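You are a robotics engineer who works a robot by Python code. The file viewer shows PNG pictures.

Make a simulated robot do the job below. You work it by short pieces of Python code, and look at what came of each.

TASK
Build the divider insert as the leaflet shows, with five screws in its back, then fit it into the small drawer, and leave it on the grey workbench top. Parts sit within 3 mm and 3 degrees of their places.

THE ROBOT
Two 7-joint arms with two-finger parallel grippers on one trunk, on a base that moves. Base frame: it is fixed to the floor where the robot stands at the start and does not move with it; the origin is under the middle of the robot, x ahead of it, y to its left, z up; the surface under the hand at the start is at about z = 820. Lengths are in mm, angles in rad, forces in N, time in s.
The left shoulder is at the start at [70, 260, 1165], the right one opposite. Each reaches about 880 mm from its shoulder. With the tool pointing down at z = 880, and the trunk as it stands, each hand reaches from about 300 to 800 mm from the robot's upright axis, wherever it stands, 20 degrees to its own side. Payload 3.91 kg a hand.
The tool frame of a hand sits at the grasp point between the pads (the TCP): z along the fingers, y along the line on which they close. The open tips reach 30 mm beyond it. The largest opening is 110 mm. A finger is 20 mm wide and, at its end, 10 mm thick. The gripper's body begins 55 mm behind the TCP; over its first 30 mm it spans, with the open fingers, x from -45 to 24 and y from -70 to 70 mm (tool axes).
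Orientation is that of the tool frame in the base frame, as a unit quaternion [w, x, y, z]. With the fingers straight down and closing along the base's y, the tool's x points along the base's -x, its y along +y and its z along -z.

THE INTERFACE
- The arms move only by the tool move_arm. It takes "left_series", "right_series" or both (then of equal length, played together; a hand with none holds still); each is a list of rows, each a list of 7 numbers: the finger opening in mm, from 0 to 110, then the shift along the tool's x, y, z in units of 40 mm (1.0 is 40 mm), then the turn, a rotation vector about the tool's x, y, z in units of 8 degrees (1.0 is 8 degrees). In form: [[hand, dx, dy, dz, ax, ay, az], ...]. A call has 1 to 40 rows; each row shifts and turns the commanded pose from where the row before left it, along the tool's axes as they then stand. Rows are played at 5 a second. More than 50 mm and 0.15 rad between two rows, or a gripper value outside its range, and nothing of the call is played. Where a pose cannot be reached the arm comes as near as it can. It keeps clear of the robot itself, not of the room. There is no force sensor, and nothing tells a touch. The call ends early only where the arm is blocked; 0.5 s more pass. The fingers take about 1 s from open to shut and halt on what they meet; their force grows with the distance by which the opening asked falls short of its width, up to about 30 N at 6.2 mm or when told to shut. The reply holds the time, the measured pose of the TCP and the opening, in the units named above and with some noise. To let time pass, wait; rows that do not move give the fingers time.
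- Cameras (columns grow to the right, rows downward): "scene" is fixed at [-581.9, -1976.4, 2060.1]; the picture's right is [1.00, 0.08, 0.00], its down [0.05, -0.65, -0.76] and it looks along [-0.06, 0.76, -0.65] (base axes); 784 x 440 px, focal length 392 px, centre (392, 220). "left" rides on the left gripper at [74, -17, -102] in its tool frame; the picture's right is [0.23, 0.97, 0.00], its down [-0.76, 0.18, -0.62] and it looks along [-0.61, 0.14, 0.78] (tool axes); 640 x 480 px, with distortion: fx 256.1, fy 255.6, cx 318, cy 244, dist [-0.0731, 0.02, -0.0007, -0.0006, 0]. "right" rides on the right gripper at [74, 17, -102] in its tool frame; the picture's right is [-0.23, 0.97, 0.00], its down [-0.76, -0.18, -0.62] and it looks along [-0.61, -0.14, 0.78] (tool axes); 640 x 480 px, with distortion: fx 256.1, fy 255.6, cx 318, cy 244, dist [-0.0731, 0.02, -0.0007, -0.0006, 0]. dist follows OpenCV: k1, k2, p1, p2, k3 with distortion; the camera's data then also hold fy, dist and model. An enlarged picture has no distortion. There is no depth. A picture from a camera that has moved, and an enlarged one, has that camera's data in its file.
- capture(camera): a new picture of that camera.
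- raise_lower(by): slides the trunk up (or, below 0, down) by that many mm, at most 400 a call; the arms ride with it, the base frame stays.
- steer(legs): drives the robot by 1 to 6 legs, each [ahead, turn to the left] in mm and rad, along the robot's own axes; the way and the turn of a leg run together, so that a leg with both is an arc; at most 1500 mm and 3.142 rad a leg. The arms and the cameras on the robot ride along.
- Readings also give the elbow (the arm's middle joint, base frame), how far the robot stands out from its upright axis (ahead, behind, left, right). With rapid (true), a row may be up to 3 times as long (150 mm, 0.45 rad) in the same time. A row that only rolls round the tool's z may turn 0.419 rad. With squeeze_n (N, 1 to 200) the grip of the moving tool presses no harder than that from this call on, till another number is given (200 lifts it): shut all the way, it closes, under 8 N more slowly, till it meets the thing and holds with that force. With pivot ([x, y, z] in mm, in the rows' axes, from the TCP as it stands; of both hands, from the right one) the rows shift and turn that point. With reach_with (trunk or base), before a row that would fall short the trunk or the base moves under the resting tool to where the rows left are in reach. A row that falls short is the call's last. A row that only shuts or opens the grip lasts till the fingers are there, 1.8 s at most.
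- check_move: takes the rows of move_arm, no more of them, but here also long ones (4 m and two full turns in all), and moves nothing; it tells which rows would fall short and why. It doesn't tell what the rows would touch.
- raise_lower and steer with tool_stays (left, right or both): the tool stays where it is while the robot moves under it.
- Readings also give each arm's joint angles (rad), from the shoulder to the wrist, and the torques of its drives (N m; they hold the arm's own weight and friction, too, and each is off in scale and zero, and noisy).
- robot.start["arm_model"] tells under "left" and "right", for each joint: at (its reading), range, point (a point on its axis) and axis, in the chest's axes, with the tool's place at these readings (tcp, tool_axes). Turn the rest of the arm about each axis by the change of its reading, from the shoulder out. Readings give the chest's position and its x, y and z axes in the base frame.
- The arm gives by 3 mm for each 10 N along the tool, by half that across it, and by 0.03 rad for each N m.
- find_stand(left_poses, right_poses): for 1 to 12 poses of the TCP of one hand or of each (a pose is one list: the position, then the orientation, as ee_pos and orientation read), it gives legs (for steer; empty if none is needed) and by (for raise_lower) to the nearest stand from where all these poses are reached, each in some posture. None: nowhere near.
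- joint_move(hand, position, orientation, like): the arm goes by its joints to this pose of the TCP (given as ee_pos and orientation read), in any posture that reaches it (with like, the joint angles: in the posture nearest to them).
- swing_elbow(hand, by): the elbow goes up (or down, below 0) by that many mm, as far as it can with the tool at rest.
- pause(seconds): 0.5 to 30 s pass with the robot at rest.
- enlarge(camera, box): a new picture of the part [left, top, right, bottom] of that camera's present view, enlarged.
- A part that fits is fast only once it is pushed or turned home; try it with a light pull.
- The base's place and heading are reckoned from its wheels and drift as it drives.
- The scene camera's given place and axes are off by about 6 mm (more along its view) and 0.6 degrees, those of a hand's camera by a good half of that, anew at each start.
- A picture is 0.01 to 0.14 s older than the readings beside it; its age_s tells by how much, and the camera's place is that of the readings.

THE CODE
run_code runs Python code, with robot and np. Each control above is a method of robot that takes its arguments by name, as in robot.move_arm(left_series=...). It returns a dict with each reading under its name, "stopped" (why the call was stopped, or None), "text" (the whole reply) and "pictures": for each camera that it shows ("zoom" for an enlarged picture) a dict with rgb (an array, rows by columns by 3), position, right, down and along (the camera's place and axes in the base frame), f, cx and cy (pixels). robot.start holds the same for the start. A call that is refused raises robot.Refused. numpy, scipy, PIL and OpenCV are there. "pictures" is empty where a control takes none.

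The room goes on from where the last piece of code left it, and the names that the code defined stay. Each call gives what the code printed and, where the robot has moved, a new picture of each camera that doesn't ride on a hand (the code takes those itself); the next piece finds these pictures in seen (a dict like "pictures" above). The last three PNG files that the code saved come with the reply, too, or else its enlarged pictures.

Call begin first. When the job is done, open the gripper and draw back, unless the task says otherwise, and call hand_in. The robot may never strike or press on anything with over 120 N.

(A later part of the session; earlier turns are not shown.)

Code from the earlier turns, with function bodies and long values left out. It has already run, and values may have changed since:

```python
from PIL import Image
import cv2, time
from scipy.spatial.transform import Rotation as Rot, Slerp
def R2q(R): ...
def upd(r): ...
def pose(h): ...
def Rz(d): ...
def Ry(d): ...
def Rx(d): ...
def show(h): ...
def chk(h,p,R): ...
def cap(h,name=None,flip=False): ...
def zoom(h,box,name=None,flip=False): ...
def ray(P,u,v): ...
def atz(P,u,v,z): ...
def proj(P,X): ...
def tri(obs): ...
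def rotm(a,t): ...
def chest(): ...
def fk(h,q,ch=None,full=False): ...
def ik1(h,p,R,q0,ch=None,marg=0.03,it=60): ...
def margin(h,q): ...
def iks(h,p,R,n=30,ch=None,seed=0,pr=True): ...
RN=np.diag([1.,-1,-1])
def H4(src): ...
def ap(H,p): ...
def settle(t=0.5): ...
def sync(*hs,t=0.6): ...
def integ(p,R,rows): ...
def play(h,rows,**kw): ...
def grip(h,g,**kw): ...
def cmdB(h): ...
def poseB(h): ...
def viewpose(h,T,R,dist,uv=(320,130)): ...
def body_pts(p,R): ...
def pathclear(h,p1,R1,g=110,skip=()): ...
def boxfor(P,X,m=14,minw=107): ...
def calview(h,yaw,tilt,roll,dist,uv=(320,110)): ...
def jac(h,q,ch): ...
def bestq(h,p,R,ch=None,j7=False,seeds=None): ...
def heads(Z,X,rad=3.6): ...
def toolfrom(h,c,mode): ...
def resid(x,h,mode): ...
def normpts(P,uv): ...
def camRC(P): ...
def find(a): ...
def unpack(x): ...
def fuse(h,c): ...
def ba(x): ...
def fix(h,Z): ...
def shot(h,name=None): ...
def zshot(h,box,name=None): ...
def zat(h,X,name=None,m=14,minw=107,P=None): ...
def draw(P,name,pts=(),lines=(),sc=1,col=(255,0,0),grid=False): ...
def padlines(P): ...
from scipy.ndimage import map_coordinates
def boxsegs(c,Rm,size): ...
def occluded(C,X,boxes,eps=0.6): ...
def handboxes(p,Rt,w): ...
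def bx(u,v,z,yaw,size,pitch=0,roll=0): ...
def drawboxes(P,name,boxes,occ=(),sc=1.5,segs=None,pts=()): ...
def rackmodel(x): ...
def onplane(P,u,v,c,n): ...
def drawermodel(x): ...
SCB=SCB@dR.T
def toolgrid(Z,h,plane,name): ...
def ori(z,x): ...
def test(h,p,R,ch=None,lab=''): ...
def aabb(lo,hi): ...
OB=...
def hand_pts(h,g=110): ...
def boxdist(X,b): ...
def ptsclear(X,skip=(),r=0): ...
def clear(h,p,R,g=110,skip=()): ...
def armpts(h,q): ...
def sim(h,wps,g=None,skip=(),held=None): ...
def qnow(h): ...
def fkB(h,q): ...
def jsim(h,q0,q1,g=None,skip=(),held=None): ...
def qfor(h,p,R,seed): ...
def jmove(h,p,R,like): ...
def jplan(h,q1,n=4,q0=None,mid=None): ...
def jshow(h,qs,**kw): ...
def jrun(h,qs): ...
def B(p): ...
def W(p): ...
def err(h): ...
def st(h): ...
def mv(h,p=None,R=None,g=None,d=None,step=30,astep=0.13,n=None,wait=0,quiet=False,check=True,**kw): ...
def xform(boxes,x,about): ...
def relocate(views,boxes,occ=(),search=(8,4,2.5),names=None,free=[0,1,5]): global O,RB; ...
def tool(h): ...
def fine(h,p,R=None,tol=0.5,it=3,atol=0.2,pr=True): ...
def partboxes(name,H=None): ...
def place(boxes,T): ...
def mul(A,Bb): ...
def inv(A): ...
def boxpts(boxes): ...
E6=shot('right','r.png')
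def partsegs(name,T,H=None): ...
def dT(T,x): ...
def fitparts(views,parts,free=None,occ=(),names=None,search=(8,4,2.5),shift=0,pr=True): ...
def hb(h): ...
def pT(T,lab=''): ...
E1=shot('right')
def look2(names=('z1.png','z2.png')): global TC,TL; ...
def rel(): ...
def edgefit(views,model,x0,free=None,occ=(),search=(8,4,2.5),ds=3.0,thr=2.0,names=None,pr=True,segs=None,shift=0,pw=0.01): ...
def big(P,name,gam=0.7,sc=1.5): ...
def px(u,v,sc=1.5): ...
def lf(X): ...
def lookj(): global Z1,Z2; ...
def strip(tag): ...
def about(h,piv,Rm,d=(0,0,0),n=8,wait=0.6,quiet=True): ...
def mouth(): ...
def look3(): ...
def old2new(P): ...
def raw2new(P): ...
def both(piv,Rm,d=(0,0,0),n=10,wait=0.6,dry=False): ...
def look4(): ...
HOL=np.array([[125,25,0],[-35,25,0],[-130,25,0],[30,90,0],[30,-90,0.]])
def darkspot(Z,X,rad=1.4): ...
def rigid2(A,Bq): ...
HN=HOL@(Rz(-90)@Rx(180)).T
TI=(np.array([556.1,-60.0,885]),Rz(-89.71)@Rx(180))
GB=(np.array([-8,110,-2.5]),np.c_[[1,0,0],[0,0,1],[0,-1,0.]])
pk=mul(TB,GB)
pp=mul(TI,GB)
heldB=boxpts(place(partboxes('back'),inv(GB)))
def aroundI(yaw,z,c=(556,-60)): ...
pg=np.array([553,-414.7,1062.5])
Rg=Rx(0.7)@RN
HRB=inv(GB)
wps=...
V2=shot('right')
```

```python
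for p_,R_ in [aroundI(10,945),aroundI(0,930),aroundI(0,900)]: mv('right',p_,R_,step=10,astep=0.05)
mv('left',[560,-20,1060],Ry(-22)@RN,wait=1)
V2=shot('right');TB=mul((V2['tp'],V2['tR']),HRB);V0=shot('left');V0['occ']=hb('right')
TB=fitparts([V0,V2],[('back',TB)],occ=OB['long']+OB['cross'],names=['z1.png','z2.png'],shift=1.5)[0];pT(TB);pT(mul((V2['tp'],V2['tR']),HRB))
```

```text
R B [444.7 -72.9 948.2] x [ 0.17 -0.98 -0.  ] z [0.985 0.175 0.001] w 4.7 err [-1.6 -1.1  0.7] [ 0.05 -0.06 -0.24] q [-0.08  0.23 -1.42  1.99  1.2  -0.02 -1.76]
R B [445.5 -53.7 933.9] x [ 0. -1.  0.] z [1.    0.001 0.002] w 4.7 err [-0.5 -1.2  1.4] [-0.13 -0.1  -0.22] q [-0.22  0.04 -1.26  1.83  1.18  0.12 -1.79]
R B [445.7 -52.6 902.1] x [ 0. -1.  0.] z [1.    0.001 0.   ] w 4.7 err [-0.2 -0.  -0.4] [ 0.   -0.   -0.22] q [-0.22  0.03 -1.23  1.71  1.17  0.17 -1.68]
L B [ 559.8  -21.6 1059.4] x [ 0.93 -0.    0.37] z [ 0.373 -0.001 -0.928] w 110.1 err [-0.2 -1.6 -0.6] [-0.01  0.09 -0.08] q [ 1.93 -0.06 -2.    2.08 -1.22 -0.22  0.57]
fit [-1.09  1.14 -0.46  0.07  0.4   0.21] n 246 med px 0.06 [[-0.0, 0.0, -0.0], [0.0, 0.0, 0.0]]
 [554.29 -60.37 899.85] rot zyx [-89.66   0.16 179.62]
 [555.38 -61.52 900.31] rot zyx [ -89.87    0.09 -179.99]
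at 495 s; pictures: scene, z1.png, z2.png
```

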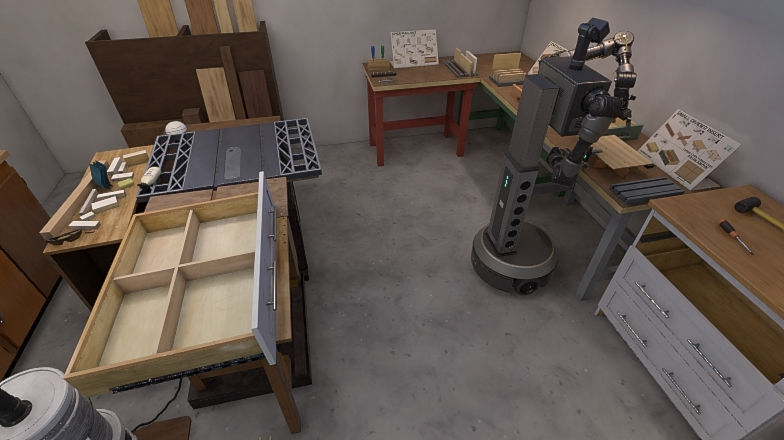

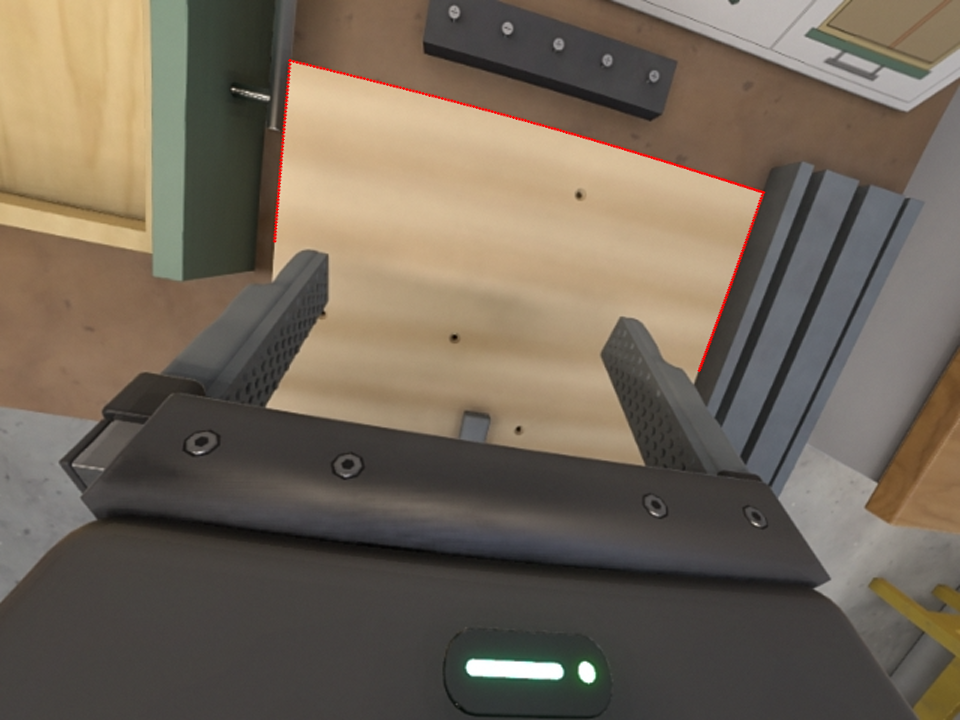

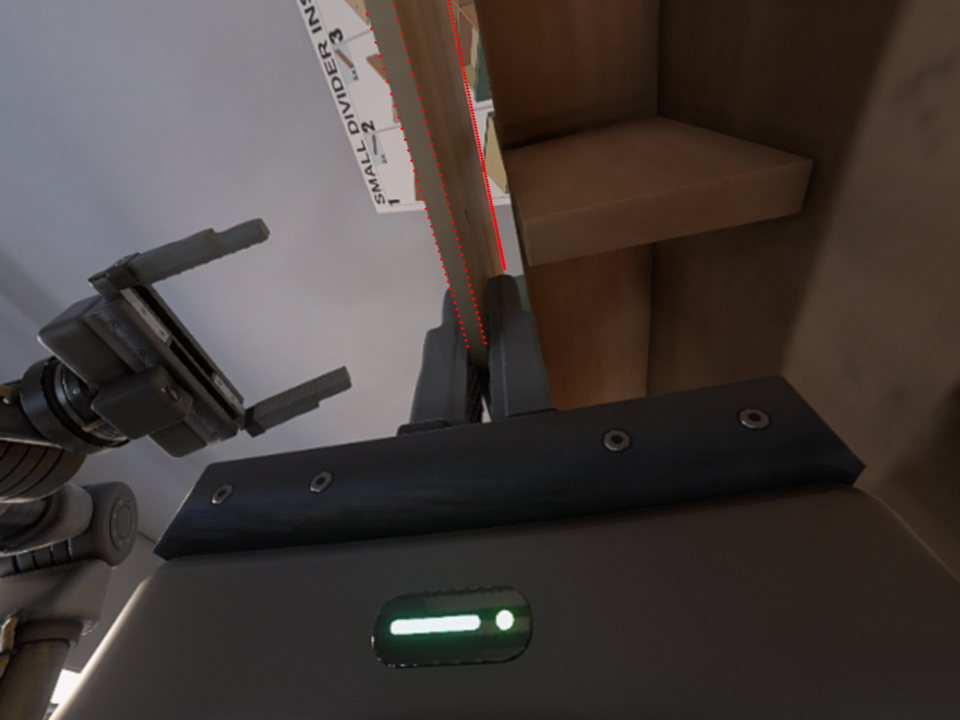

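```python
mv('left',[505,-55,1060],Rz(-13)@Ry(-27)@RN,wait=1)
V0=shot('left','l.png')
def holetiles(h,T,name='t.png',idx=range(5),hw=9,px_=260,mark=None,P=None,zt=-5):
    """rectified tiles round each hole, up = +u, left = +v"""
    P=P or shot(h);tiles=[];Zs=[]
    for i in idx:
        X=T[0]+T[1]@(HOL[i]+[0,0,zt]);Z=zat(h,[X],P=P,minw=80);Zs.append(Z)
        k=np.linspace(hw,-hw,px_);uu,vv=np.meshgrid(k,k,indexing='ij');Q=X+np.c_[uu.ravel(),vv.ravel(),np.zeros(uu.size)]
        m_=proj(Z,Q).reshape(px_,px_,2).astype(np.float32);t=cv2.remap(Z['rgb'],m_[...,0],m_[...,1],cv2.INTER_CUBIC)
        Z['tile']=t.copy();Z['X']=X;Z['hw']=hw
        cv2.circle(t,(px_*8-8,px_*8-8),int(4.6/hw*px_*8),(0,255,0),1,cv2.LINE_AA,4);tiles.append(t)
    Image.fromarray(np.hstack(tiles)).save(name);return Zs
Zs=holetiles('left',TB,P=V0);print(V0['position'])
```

```text
L B [ 505.5  -56.4 1060.6] x [ 0.87 -0.2   0.45] z [ 0.436 -0.104 -0.894] w 110.1 err [ 0.5 -1.4  0.6] [ 0.    0.41 -0.2 ] q [ 1.94 -0.2  -1.96  2.22 -1.26 -0.35  0.65]
[ 530.752  -43.347 1181.116]
at 497 s; pictures: scene, l.png, t.png
```

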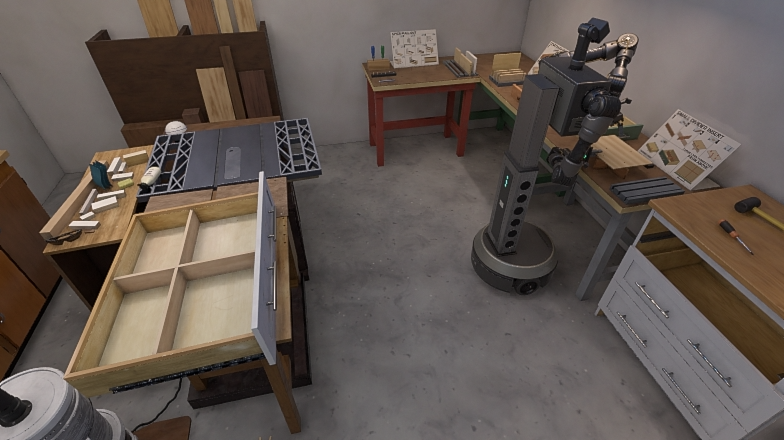

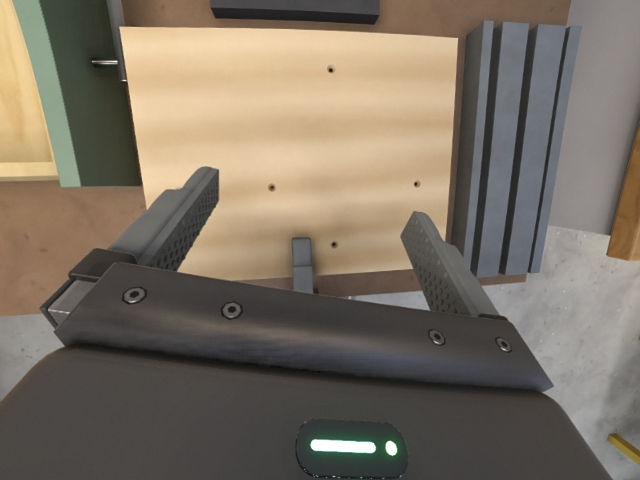

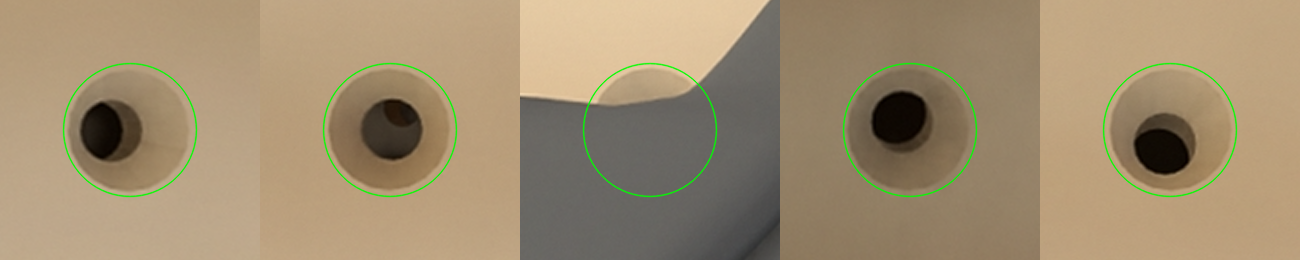

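```python
def rimfit(Z,rs=(4.3,4.45,4.6),rng=2.5):
    t=cv2.GaussianBlur(Z['tile'].astype(np.float32).mean(2),(0,0),1.2);n=t.shape[0];s=(n-1)/2/Z['hw'];a=np.linspace(0,2*np.pi,72,endpoint=False);ca,sa=np.cos(a),np.sin(a)
    def sc(dy,dx,r):
        f=lambda r_:map_coordinates(t,[(n-1)/2+(dy[:,None]+r_*sa)*s,(n-1)/2+(dx[:,None]+r_*ca)*s],order=1)
        return np.minimum(f(r+0.3)-f(r-0.3),25).clip(-8).mean(1)
    best=(-1e9,0,0)
    k=np.arange(-rng,rng+.01,0.1);dy,dx=[g.ravel() for g in np.meshgrid(k,k)];v=sc(dy,dx,4.3);i=v.argmax()
    k=np.arange(-.2,.21,0.025);dy,dx=[g.ravel() for g in np.meshgrid(k+dy[i],k+dx[i])];v=sc(dy,dx,4.3);i=v.argmax()
    return Z['X']+[-dy[i],-dx[i],0],v[i]
def backpose(h,T,idx,name='t.png'):
    Zs=holetiles(h,T,name,idx);Q=np.array([rimfit(Z)[0] for Z in Zs]);t,th,e=rigid2(HN[list(idx)],Q)
    print('back at',t[:2].round(2),'yaw',round(th,2),'to go',(TI[0]-t)[:2].round(2),round(0.29-th,2),'res',abs(e[:,:2]).max().round(2));return t,th,Zs
t,th,Zs=backpose('left',TB,[0,1,3,4])
Rm=Rz(0.29-th)@Rot.from_rotvec(np.cross(-TB[1][:,2],[0,0,1])).as_matrix()
about('right',TB[0],Rm,d=[TI[0][0]-t[0],TI[0][1]-t[1],887.5-TB[0][2]],n=8,wait=0.8,quiet=False)
TB=(TI[0]+[0,0,2.5],TI[1])
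t,th,Zs=backpose('left',TB,[0,1,3,4])
Z=zshot('right',[240,0,440,190],'z2.png')
```

```text
back at [554.29 -60.23] yaw 0.3 to go [1.81 0.23] -0.01 res 0.06
R B [447.6 -54.6 890.2] x [ 0. -1. -0.] z [1.    0.001 0.006] w 4.7 err [-0.1 -2.3  0.8] [ 0.23  0.03 -0.21] q [-0.22  0.02 -1.22  1.65  1.16  0.19 -1.63]
back at [555.74 -61.18] yaw 0.28 to go [0.36 1.18] 0.01 res 0.26
at 500 s; pictures: scene, t.png, z2.png
```

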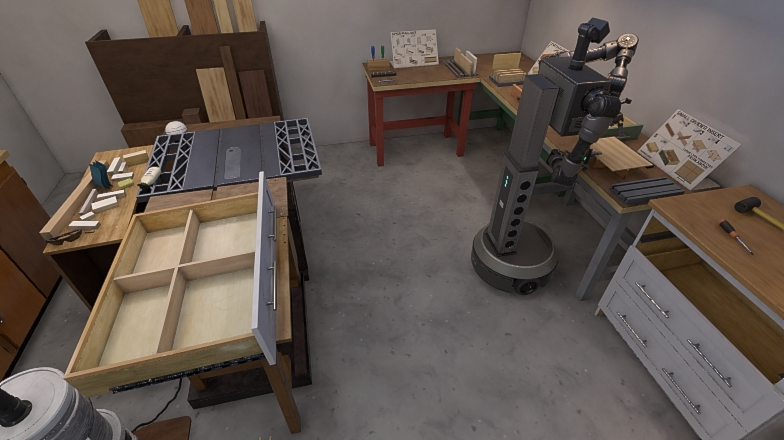

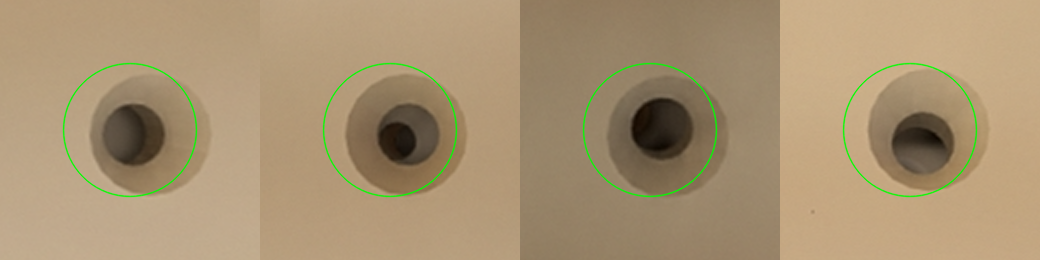

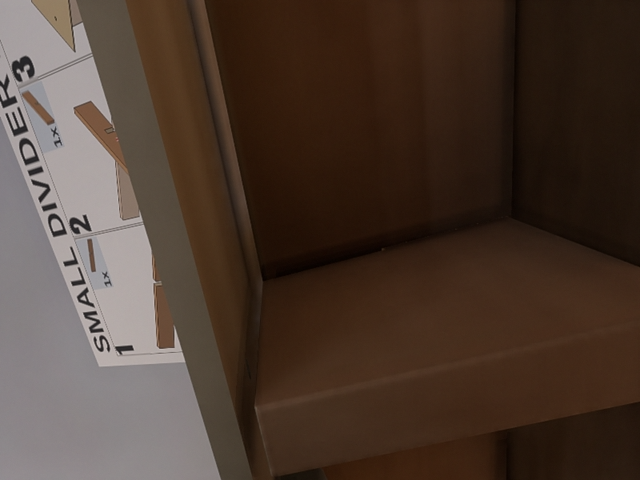

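```python
mv('right',d=[-0.4,1.15,-1.5],n=3,wait=0.8)
TB=(TI[0]+[0,0,1.0],TI[1])
t,th,Zs=backpose('left',TB,[0,1,3,4])
Z=zshot('right',[240,0,440,190]);big(Z,'z2.png',0.5)
```

```text
R B [447.5 -53.2 888.9] x [ 0. -1. -0.] z [1.    0.001 0.006] w 4.7 err [ 0.2 -2.1  1. ] [ 0.23  0.03 -0.21] q [-0.22  0.02 -1.22  1.64  1.16  0.2  -1.63]
back at [555.39 -59.86] yaw 0.28 to go [ 0.71 -0.14] 0.01 res 0.22
at 501 s; pictures: scene, t.png, z2.png
```

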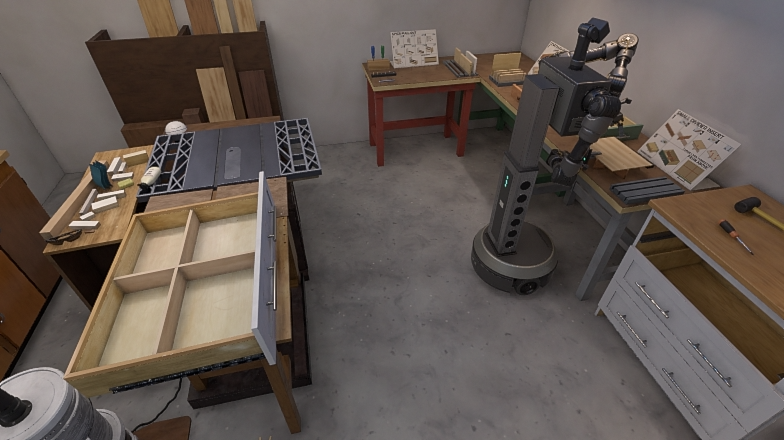

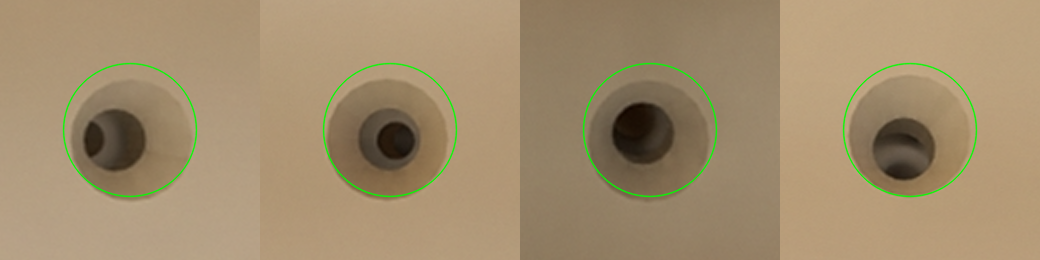

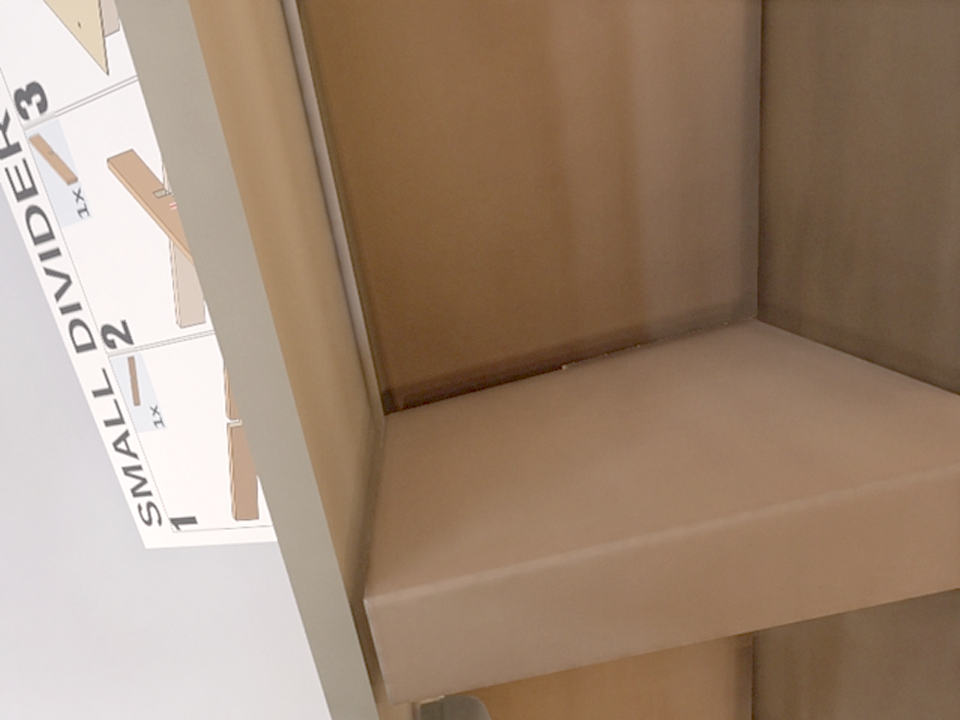

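```python
mv('right',d=[0,-0.2,-2.0],n=3,wait=0.8)
TB=TI
t,th,Zs=backpose('left',TB,[0,1,3,4])
Z=zshot('right',[240,0,440,190]);big(Z,'z2.png',0.5)
```

```text
R B [447.5 -52.3 887.3] x [ 0. -1.  0.] z [1.    0.001 0.008] w 4.7 err [ 0.1 -0.9  1.4] [ 0.1  -0.07 -0.21] q [-0.22  0.02 -1.21  1.63  1.16  0.2  -1.62]
back at [555.54 -59.8 ] yaw 0.28 to go [ 0.56 -0.2 ] 0.01 res 0.1
at 503 s; pictures: scene, t.png, z2.png
```

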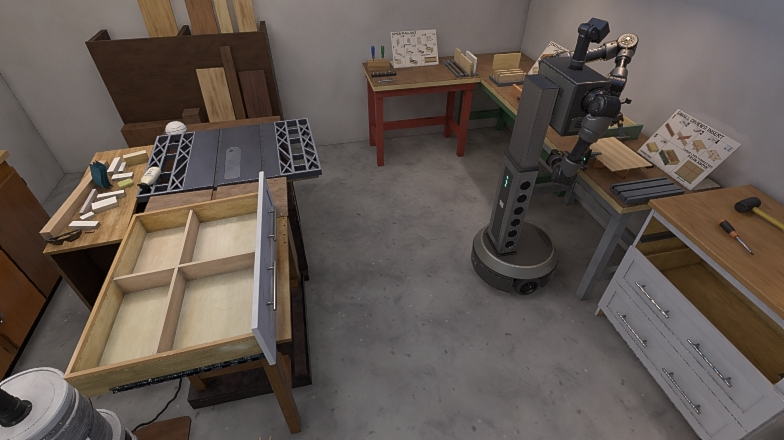

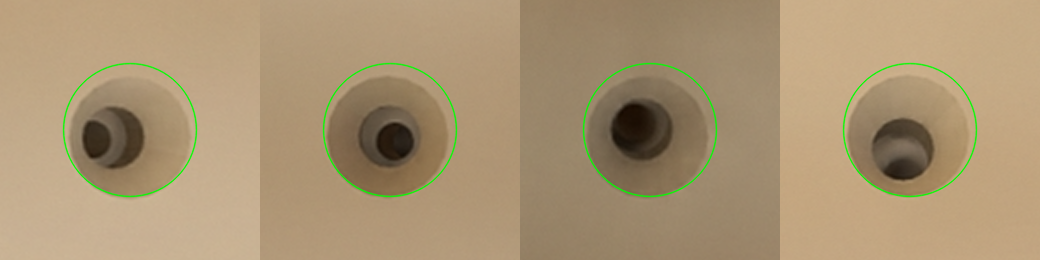

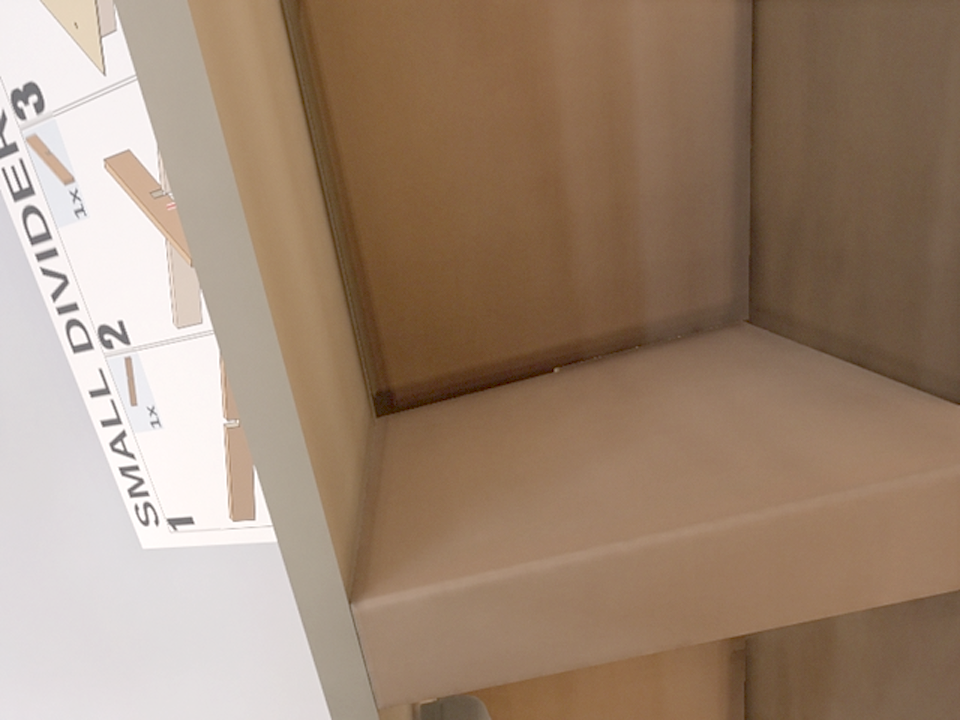

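```python
play('right',[[g,0,0,0,0,0,0] for g in (2,4,5,6,8,11,15,20,24,24)]);settle()
mv('right',d=[-62,0,0],step=6,wait=0.6)
t,th,Zs=backpose('left',TB,[0,1,3,4])
```

```text
R B [385.3 -53.8 886.3] x [ 0. -1.  0.] z [1.    0.001 0.008] w 24.0 err [-0.  -2.4  0.4] [ 0.1  -0.07 -0.21] q [-0.33  0.04 -1.26  1.66  1.21  0.31 -1.64]
back at [555.59 -59.7 ] yaw 0.33 to go [ 0.51 -0.3 ] -0.04 res 0.28
at 509 s; pictures: scene, t.png
```

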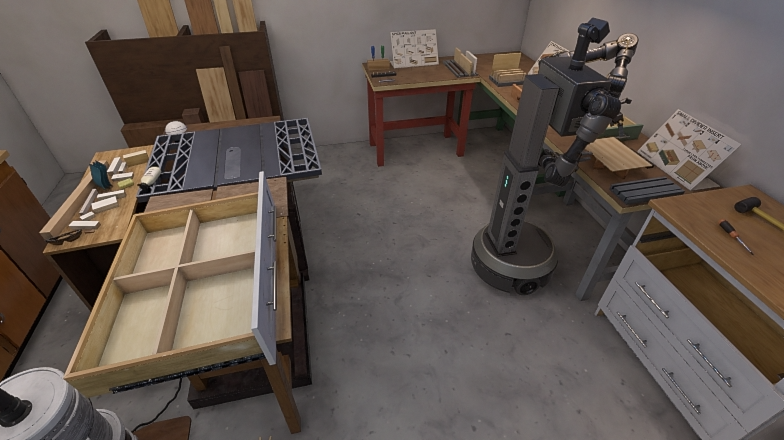

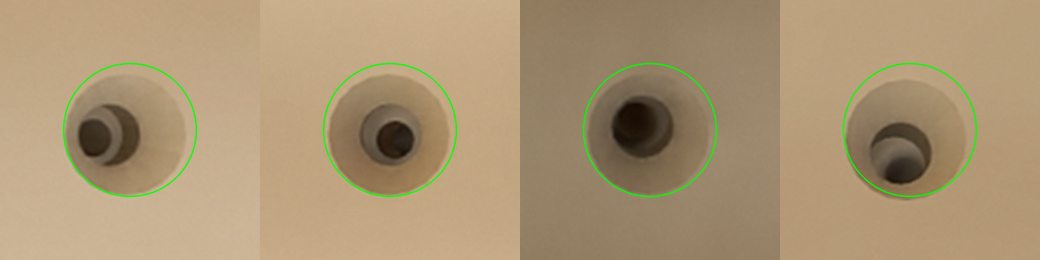

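```python
TB=(np.array([555.9,-59.8,885]),Rz(-89.69)@Rx(180));OB['back']=place(partboxes('back'),TB)
mv('left',[600,230,1130],Rz(-30)@Ry(-35)@RN)
Rh=cmdB('right')[1]
wps=[([385,-70,960],Rz(10)@Rh),([440,-120,1020],Rz(45)@Rh),([530,-170,1060],Rz(85)@Rh),([560,-190,1050],Rx(40)@RN),([600,-180,1030],Ry(-10)@RN)]
sim('right',wps)
```

```text
L B [ 599.8  230.4 1129.1] x [ 0.71 -0.41  0.57] z [ 0.494 -0.289 -0.82 ] w 110.1 err [-0.2  0.4 -0.9] [-0.02  0.12 -0.21] q [ 1.96  1.04 -1.91  2.37 -1.01 -0.3  -0.79]
[385. -70. 960.] hand (15.0, 'back') arm (124.3, 'table') load  other 301 q [-0.29  0.23 -1.37  2.07  1.11  0.13 -1.87] e 0
[ 440. -120. 1020.] hand (54.1, 'back') arm (127.2, 'back') load  other 292 q [ 0.18  0.78 -1.42  2.36  0.61 -0.19 -1.36] e 0
[ 530. -170. 1060.] hand (78.1, 'back') arm (78.1, 'chest') load  other 294 q [ 0.83  0.97 -1.4   1.97 -0.08  0.54 -0.64] e 0
[ 560. -190. 1050.] hand (117.9, 'back') arm (104.7, 'chest') load  other 307 q [ 1.41  0.82 -1.53  2.04 -0.91  0.14 -0.39] e 0
[ 600. -180. 1030.] hand (108.7, 'back') arm (255.1, 'chest') load  other 286 q [ 1.67  0.34 -1.78  1.93 -1.37 -0.15 -0.03] e 0
every row is in reach
at 512 s; pictures: scene
```

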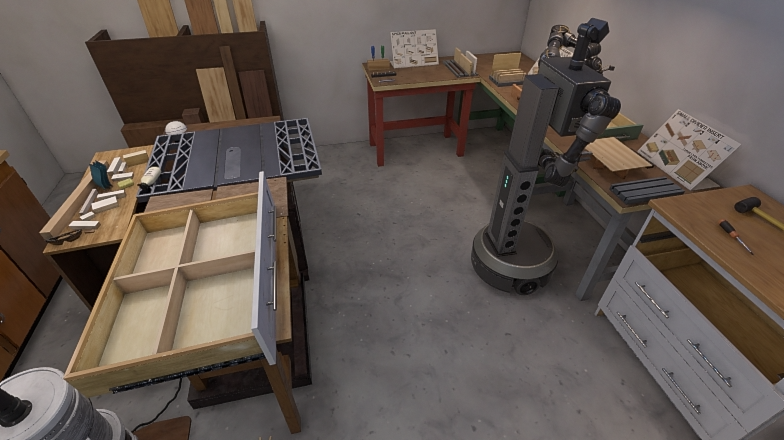

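```python
for p_,R_ in wps: mv('right',p_,R_,step=20,quiet=True)
st('right')
Rq=Rz(60)@Ry(-60)@RN;pq=viewpose('right',SCB[4],Rq,200,(330,110));print(pq)
sim('right',[([650,-200,990],Rz(40)@Ry(-40)@RN),(pq+[0,0,15],Rq)],g=40)
```

```text
R B [ 599.5 -181.7 1031.5] x [ 0.99 -0.    0.17] z [ 0.169  0.001 -0.986] w 24.0 err [-0.5 -1.7  1.5] [ 0.05  0.25 -0.1 ] q [ 1.74  0.33 -1.89  1.95 -1.27 -0.12 -0.  ]
[ 691.755 -218.953  865.335]
[ 650. -200.  990.] hand (70.6, 'back') arm (196.3, 'back') load  other 288 q [ 1.49  0.7  -1.9   1.99 -0.56 -0.49 -1.3 ] e 0
[ 692. -219.  880.] hand (-1.0, 'back') arm (46.6, 'chest') load  other 341 q [ 1.12  0.7  -1.92  1.44  0.07  0.18 -1.99] e 0
every row is in reach
at 520 s; pictures: scene
```

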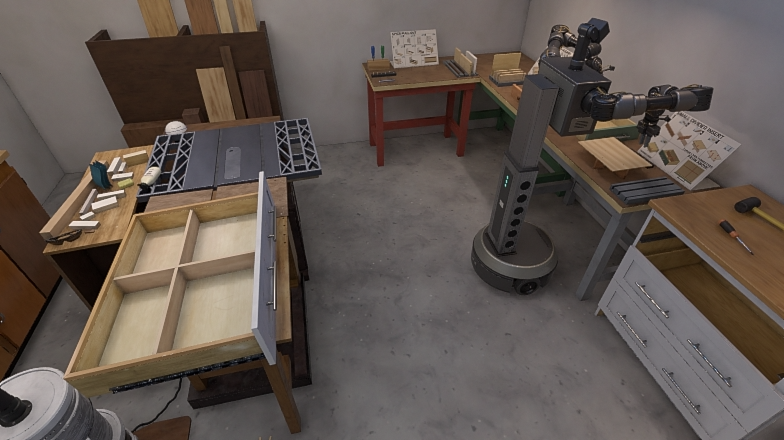

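```python
Rq=Rz(75)@Ry(-62)@RN;pq=np.array([742,-235,915.])
wps=[([680,-210,990],Rz(50)@Ry(-40)@RN),(pq,Rq)];sim('right',wps,g=60)
for p_,R_ in wps: mv('right',p_,R_,g=60,step=20,quiet=True)
settle(1);st('right')
P=shot('right','r.png');S1=zat('right',[SCB[4]-[0,0,6]],P=P,minw=80);big(S1,'z1.png')
```

```text
[ 680. -210.  990.] hand (70.6, 'back') arm (202.9, 'back') load  other 289 q [ 1.5   0.71 -1.9   1.83 -0.51 -0.23 -1.52] e 0
[ 742. -235.  915.] hand (23.1, 'back') arm (48.3, 'chest') load  other 362 q [ 1.21  0.59 -1.9   1.08 -0.08  0.68 -2.06] e 0
every row is in reach
R B [ 741.8 -238.9  915.9] x [0.13 0.45 0.88] z [ 0.231  0.853 -0.469] w 60.0 err [-0.2 -3.9  0.9] [ 0.09  0.13 -0.27] q [ 1.2   0.6  -1.87  1.07 -0.1   0.69 -2.08]
at 524 s; pictures: scene, r.png, z1.png
```

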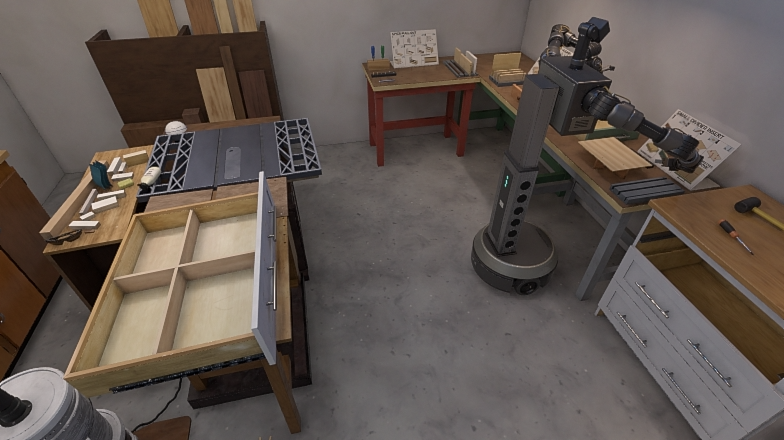

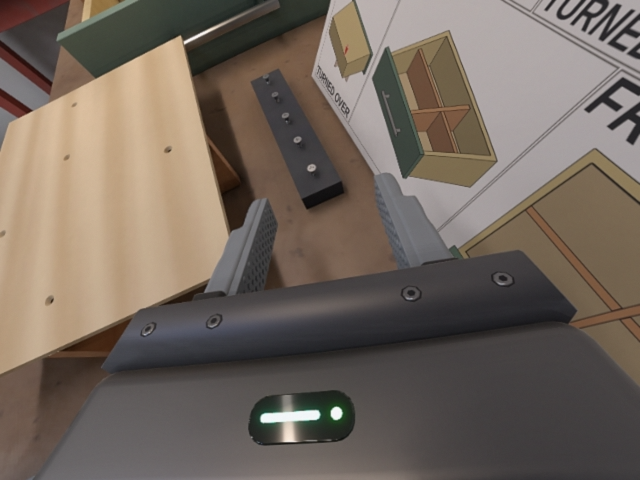

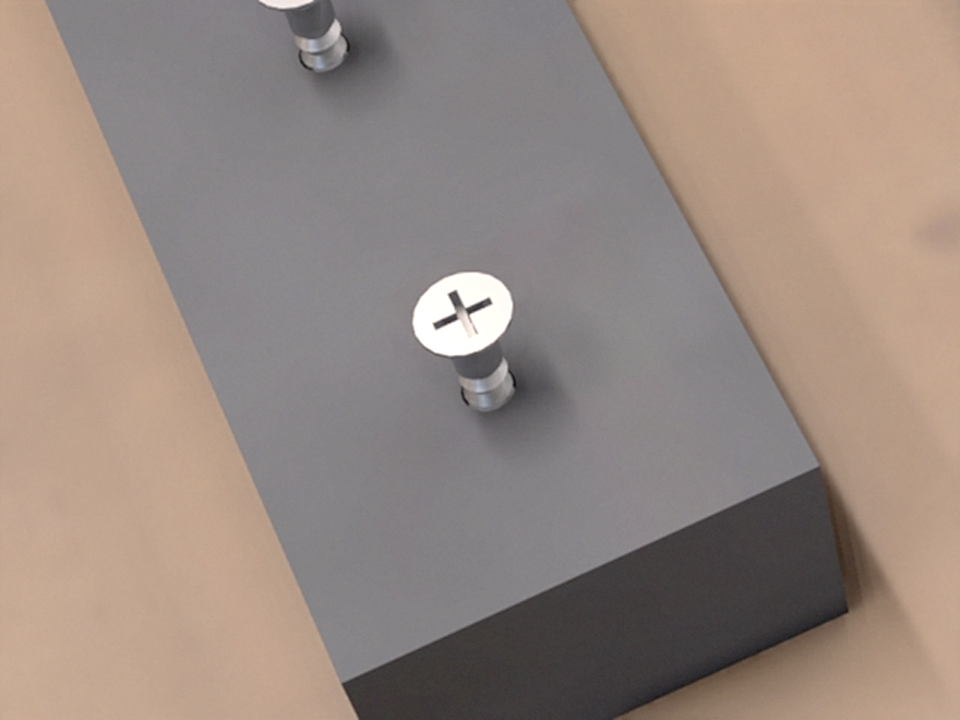

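```python
hd=atz(S1,*px(463,314),848.8);print('head',hd,'dia',np.linalg.norm(atz(S1,*px(413,322),848.8)-atz(S1,*px(513,305),848.8)))
o,d=ray(S1,*px(488,389));t=((hd-o)[:2]@d[:2])/(d[:2]@d[:2]);print('hole',o+d*t);zt=(o+d*t)[2]
print('hole dia',np.linalg.norm(atz(S1,*px(461,396),zt)-atz(S1,*px(516,381),zt)))
print('recess',atz(S1,*px(434,327),848.8)-hd,atz(S1,*px(492,301),848.8)-hd,atz(S1,*px(453,291),848.8)-hd)
print('strip',atz(S1,*px(343,684),zt),atz(S1,*px(819,466),zt),atz(S1,*px(848,611),820))
mv('right',[680,-230,1010],Rz(50)@Ry(-40)@RN,step=20,quiet=True)
mv('right',[620,-280,1060],Rz(20)@Ry(-20)@RN,step=20)
Rq=Rz(0)@Ry(-10)@RN
sim('left',[([600,400,1130],Rz(20)@Ry(-30)@RN),([560,470,1090],Rz(45)@Ry(-45)@RN)])
```

```text
head [ 755.572 -141.017  848.8  ] dia 7.80997138129567
hole [ 755.501 -141.01   839.723]
hole dia 4.498058282899039
recess [-2.412  0.026  0.   ] [ 2.41  -0.026  0.   ] [0.089 2.447 0.   ]
strip [ 735.746 -160.958  839.723] [ 775.428 -160.827  839.723] [ 775.493 -160.809  820.   ]
R B [ 619.3 -282.  1060.4] x [0.89 0.31 0.34] z [ 0.325  0.111 -0.939] w 60.0 err [-0.7 -2.   0.4] [-0.16 -0.13 -0.52] q [ 1.81  0.69 -1.92  2.08 -1.11 -0.23 -0.61]
[ 600.  400. 1130.] hand (103.1, 'drivers') arm (265.8, 'drivers') load  other 404 q [ 2.16  1.15 -2.11  2.25 -1.37 -0.33 -0.13] e 0
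[ 560.  470. 1090.] hand (50.8, 'drivers') arm (199.7, 'drivers') load  other 558 q [ 2.17  1.14 -2.47  2.29 -1.37 -0.77  0.35] e 0.085
every row is in reach
at 528 s; pictures: scene
```

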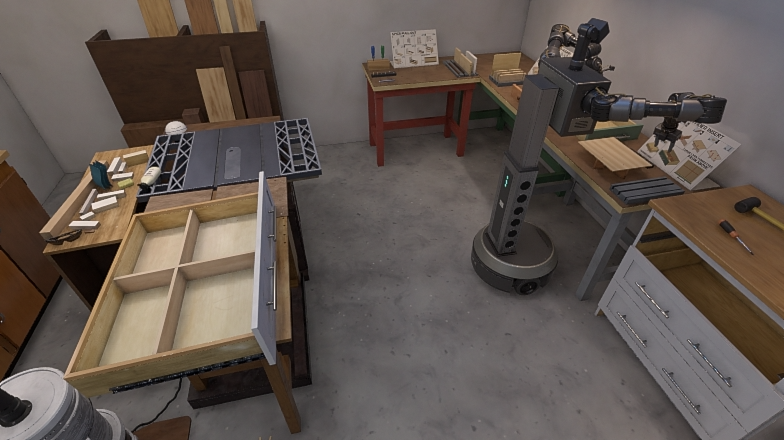

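```python
mv('left',[600,400,1130],Rz(20)@Ry(-30)@RN)
mv('left',[570,430,1080],Rz(40)@Ry(-35)@RN,wait=1)
K0=shot('left','l.png');K1=zat('left',[[578,553,1025],[578,553,880],[560,553,1000],[596,553,1000]],P=K0);big(K1,'z1.png',0.9)
```

```text
L B [ 601.9  400.2 1131.4] x [0.82 0.29 0.49] z [ 0.464  0.171 -0.869] w 110.1 err [1.9 0.2 1.4] [ 0.13  0.41 -0.2 ] q [ 2.17  1.14 -2.12  2.25 -1.36 -0.33 -0.14]
L B [ 572.9  429.6 1082.2] x [0.63 0.52 0.57] z [ 0.437  0.37  -0.82 ] w 110.1 err [ 2.9 -0.4  2.2] [ 0.17  0.2  -0.14] q [ 2.1   1.05 -2.32  2.32 -1.43 -0.56  0.4 ]
at 532 s; pictures: scene, l.png, z1.png
```

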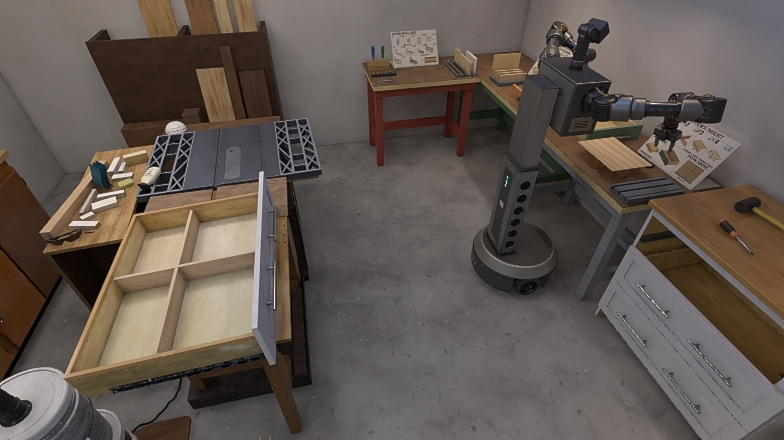

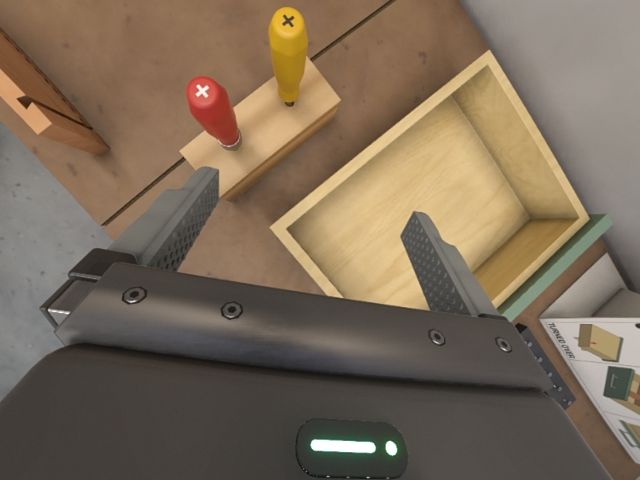

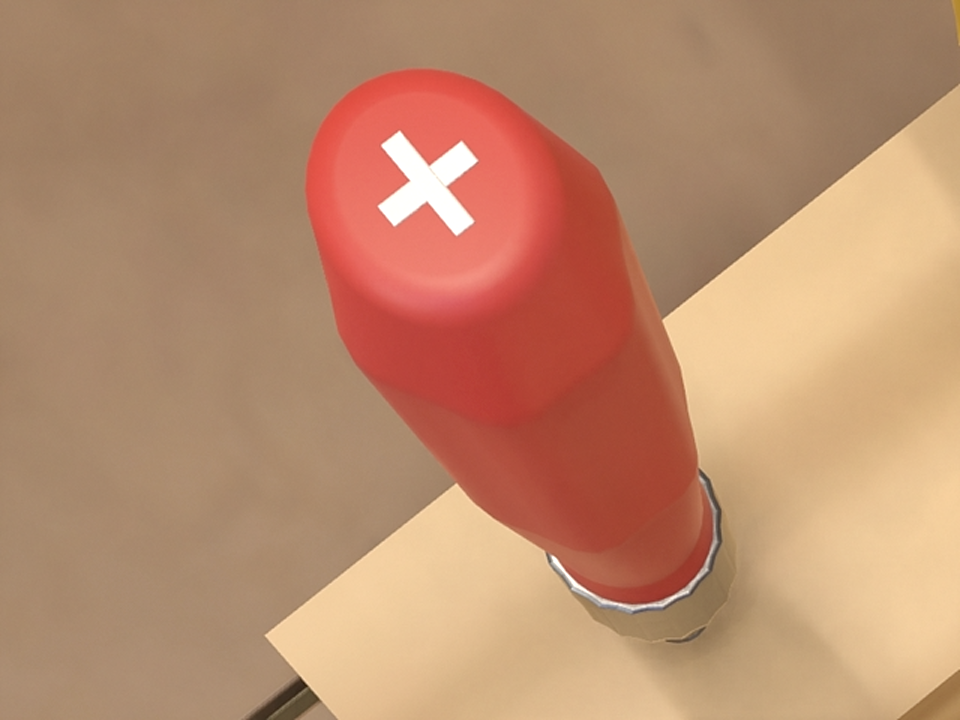

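```python
Rq=Rz(-20)@Ry(-45)@RN
for R_,p_ in [(Rz(50)@Ry(-65)@RN,[600,380,1010]),(Rz(0)@Ry(-50)@RN,[620,420,1020]),(Rz(20)@Ry(-55)@RN,[640,400,1030])]:
    sim('left',[(p_,R_)])
top=atz(K1,*px(428,183),1021);print(top,[ (atz(K1,*px(*q_),1021)-top).round(1) for q_ in [(391,140),(470,151),(465,228),(386,216)]])
for z in (1002,998,994): print(z,[ (atz(K1,*px(*q_),z)-top)[:2].round(1) for q_ in [(338,330),(510,425),(632,330),(600,170)]])
```

```text
[ 600.  380. 1010.] hand (53.9, 'drivers') arm (142.2, 'drawer') load  other 438 q [ 1.73  0.7  -2.47  2.01 -1.37 -1.04  0.8 ] e 0.32
left hand would fall short: row 2, 3 (row 2: joint 3, 5 at its end (1 is at the shoulder); short by 27.0 mm and 0.175 rad; another posture of the arm reaches the last pose; with reach_with the robot looks for a place from which the rows are in reach)
[ 620.  420. 1020.] hand (40.6, 'drivers') arm (129.2, 'drivers') load  other 561 q [ 1.76  1.45 -2.31  2.15 -0.2  -0.68 -1.34] e 0
every row is in reach
[ 640.  400. 1030.] hand (50.7, 'drivers') arm (174.3, 'drivers') load  other 539 q [ 1.77  1.15 -2.32  2.2  -0.59 -1.15 -0.56] e 0
every row is in reach
[ 579.659  548.101 1021.   ] [array([-0.1,  4.7,  0. ]), array([ 4.8, -0. ,  0. ]), array([ 0. , -4.8,  0. ]), array([-4.9, -0. ,  0. ])]
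1002 [array([-14.9,   5.2]), array([ -7.7, -11.6]), array([  8.2, -11.7]), array([15.9,  2. ])]
998 [array([-14.9,   7.3]), array([-7.5, -9.8]), array([ 8.6, -9.8]), array([16.5,  4.1])]
994 [array([-14.9,   9.5]), array([-7.4, -8. ]), array([ 9.1, -8. ]), array([17.1,  6.2])]
at 532 s; pictures: scene
```

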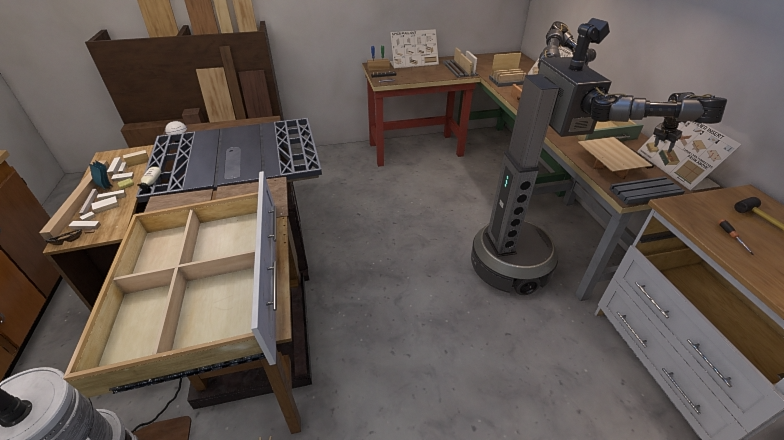

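```python
sim('left',[([580,500,1100],Ry(-10)@RN),([580,552,1085],RN),([580,552,990],RN)],g=70)
mv('left',[580,500,1100],Ry(-10)@RN,g=90);mv('left',[580,552,1085],RN,wait=1)
K2=shot('left','l.png');K3=zat('left',[[578,553,1025],[578,553,880],[560,553,1000],[596,553,1000]],P=K2);big(K3,'z1.png',0.9)
```

```text
[ 580.  500. 1100.] hand (40.4, 'drivers') arm (208.0, 'drivers') load  other 571 q [ 2.28  1.29 -2.31  1.82 -1.33  0.08 -1.04] e 0
[ 580.  552. 1085.] hand (34.5, 'drivers') arm (195.1, 'drivers') load  other 679 q [ 2.21  1.18 -2.39  1.51 -1.37  0.24 -1.27] e 0
[580. 552. 990.] hand (20.0, 'drivers') arm (100.0, 'drivers') load  other 726 q [ 1.97  1.17 -2.41  1.48 -1.11  0.19 -1.24] e 0
every row is in reach
L B [ 582.7  500.3 1101.2] x [ 0.99 -0.    0.17] z [ 0.168 -0.005 -0.986] w 90.1 err [2.7 0.3 1.2] [-0.27  0.3  -0.24] q [ 2.23  1.29 -2.24  1.8  -1.35  0.08 -1.05]
L B [ 582.2  552.1 1085.2] x [ 1. -0. -0.] z [-0.    -0.002 -1.   ] w 90.1 err [2.2 0.1 0.2] [-0.11  0.02 -0.27] q [ 2.14  1.2  -2.29  1.5  -1.41  0.21 -1.29]
at 536 s; pictures: scene, l.png, z1.png
```

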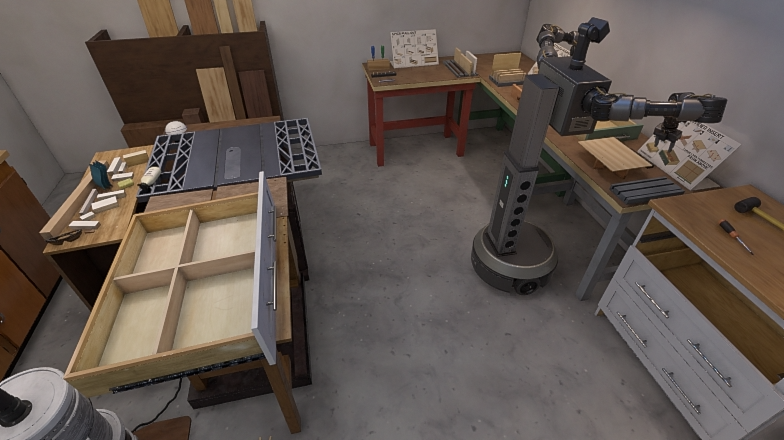

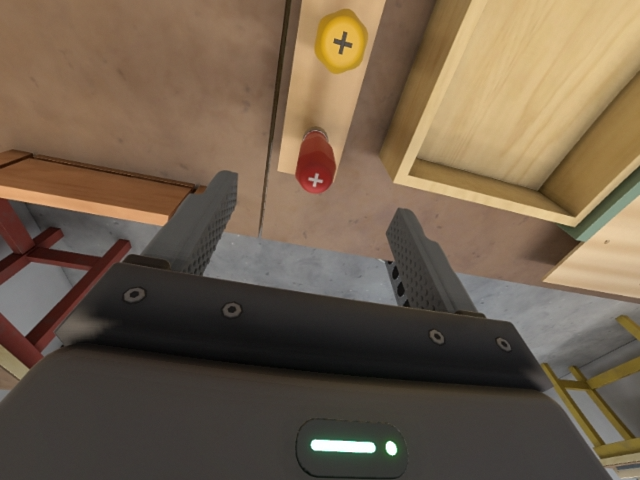

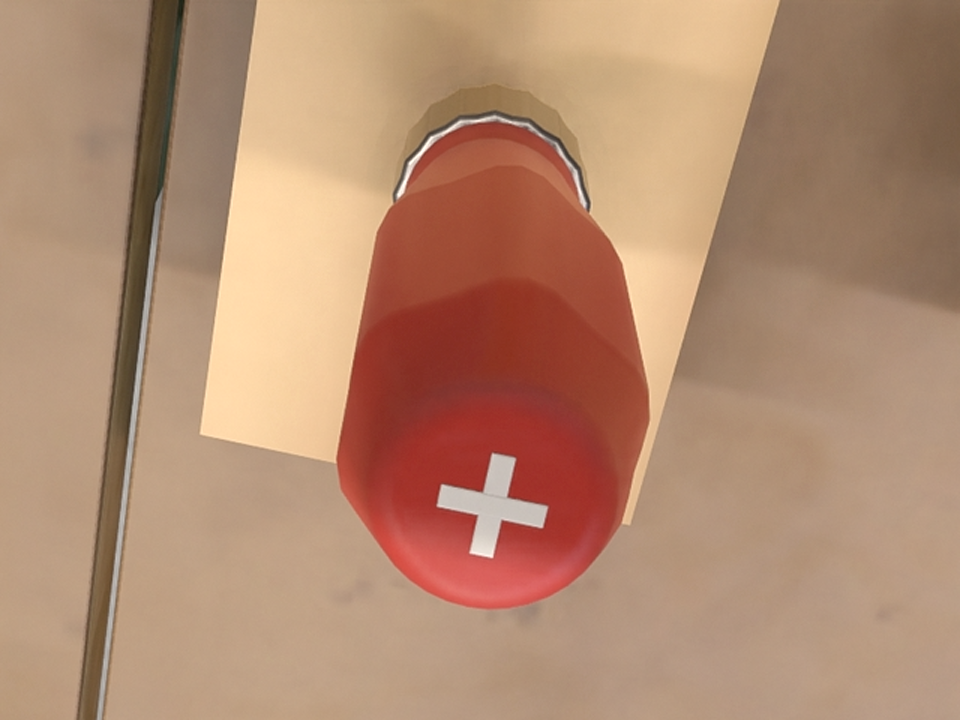

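```python
top,e=tri([(K1,*px(428,183)),(K3,*px(492.5,505.5))]);print('top',top,e)
print('hex top +u',tri([(K1,*px(600,170)),(K3,*px(512,279))]))
print('hex bot +u',tri([(K1,*px(682,372)),(K3,*px(512,166))]))
print('hex top 2',tri([(K1,*px(632,330)),(K3,*px(645,392))]))
print('yellow',tri([(K0,288,21),(K2,342.5,43)]))
def circ(P,pts,z):
    Q=np.array([atz(P,*px(*p),z) for p in pts])[:,:2];s=np.linalg.lstsq(np.c_[2*Q,np.ones(len(Q))],(Q**2).sum(1),rcond=None)[0];return s[:2],np.sqrt(s[2]+s[:2]@s[:2])
for z in (915,922,930):
    print(z,circ(K1,[(546,553),(573,591),(631,612),(688,595),(720,540),(703,472)],z),circ(K3,[(393,197),(407,157),(459,117),(494,112),(557,133),(590,205)],z))
```

```text
top [ 579.812  551.729 1015.151] [0.42, 0.42]
hex top +u (array([595.335, 552.855, 998.22 ]), [1.09, 1.09])
hex bot +u (array([593.558, 551.734, 954.334]), [1.61, 1.61])
hex top 2 (array([587.644, 538.143, 999.269]), [0.68, 0.68])
yellow (array([ 659.783,  555.151, 1014.708]), [0.49, 0.49])
915 (array([579.425, 555.739]), np.float64(13.090740893505261)) (array([574.498, 551.113]), np.float64(13.329862069446184))
922 (array([579.082, 553.042]), np.float64(12.774353288961134)) (array([576.607, 551.576]), np.float64(12.981568988925677))
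930 (array([578.69, 549.96]), np.float64(12.412767455209066)) (array([579.018, 552.106]), np.float64(12.583519754068002))
at 536 s; pictures: none, as the robot has not moved
```

```python
DRV=np.array([579.6,551.8,1015.1]);OB['drivers']=[aabb([562,535,820],[678,572,1016]),aabb([530,505,820],[710,600,888])]
mv('left',[600,400,1130],Rz(0)@Ry(-25)@RN,g=110,quiet=True)
mv('left',[620,200,1100],Rz(-45)@Ry(-45)@RN,quiet=True)
RS=Rz(-90)@RN
sim('right',[([680,-200,1000],Rz(-45)@RN),(SCB[4]+[0,0,70],RS),(SCB[4]+[0,0,23],RS)],g=20,skip=('strip',))
Rq=Rz(-55)@Ry(-62)@RN;pq=viewpose('left',SCB[4]+[0,0,10],Rq,300,(320,110));print(pq)
sim('left',[(pq,Rq)],g=60)
```

```text
[ 680. -200. 1000.] hand (80.0, 'back') arm (215.7, 'leaflet') load  other 298 q [ 1.64  0.26 -1.88  1.39 -1.3   0.11  0.31] e 0
[ 756. -141.  919.] hand (37.5, 'back') arm (113.0, 'leaflet') load  other 272 q [ 1.41 -0.22 -2.1   0.34 -1.24  0.4   0.63] e 0
[ 756. -141.  872.] hand (21.9, 'table') arm (93.1, 'leaflet') load  other 271 q [ 1.34 -0.27 -2.47  0.31 -0.99  0.66  0.85] e 0
every row is in reach
[651.226   4.278 932.221]
[651.   4. 932.] hand (19.3, 'back') arm (45.5, 'drawer') load  other 222 q [ 1.2   0.59 -2.03  1.81  0.23 -0.4  -1.89] e 0
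every row is in reach
at 540 s; pictures: scene
```

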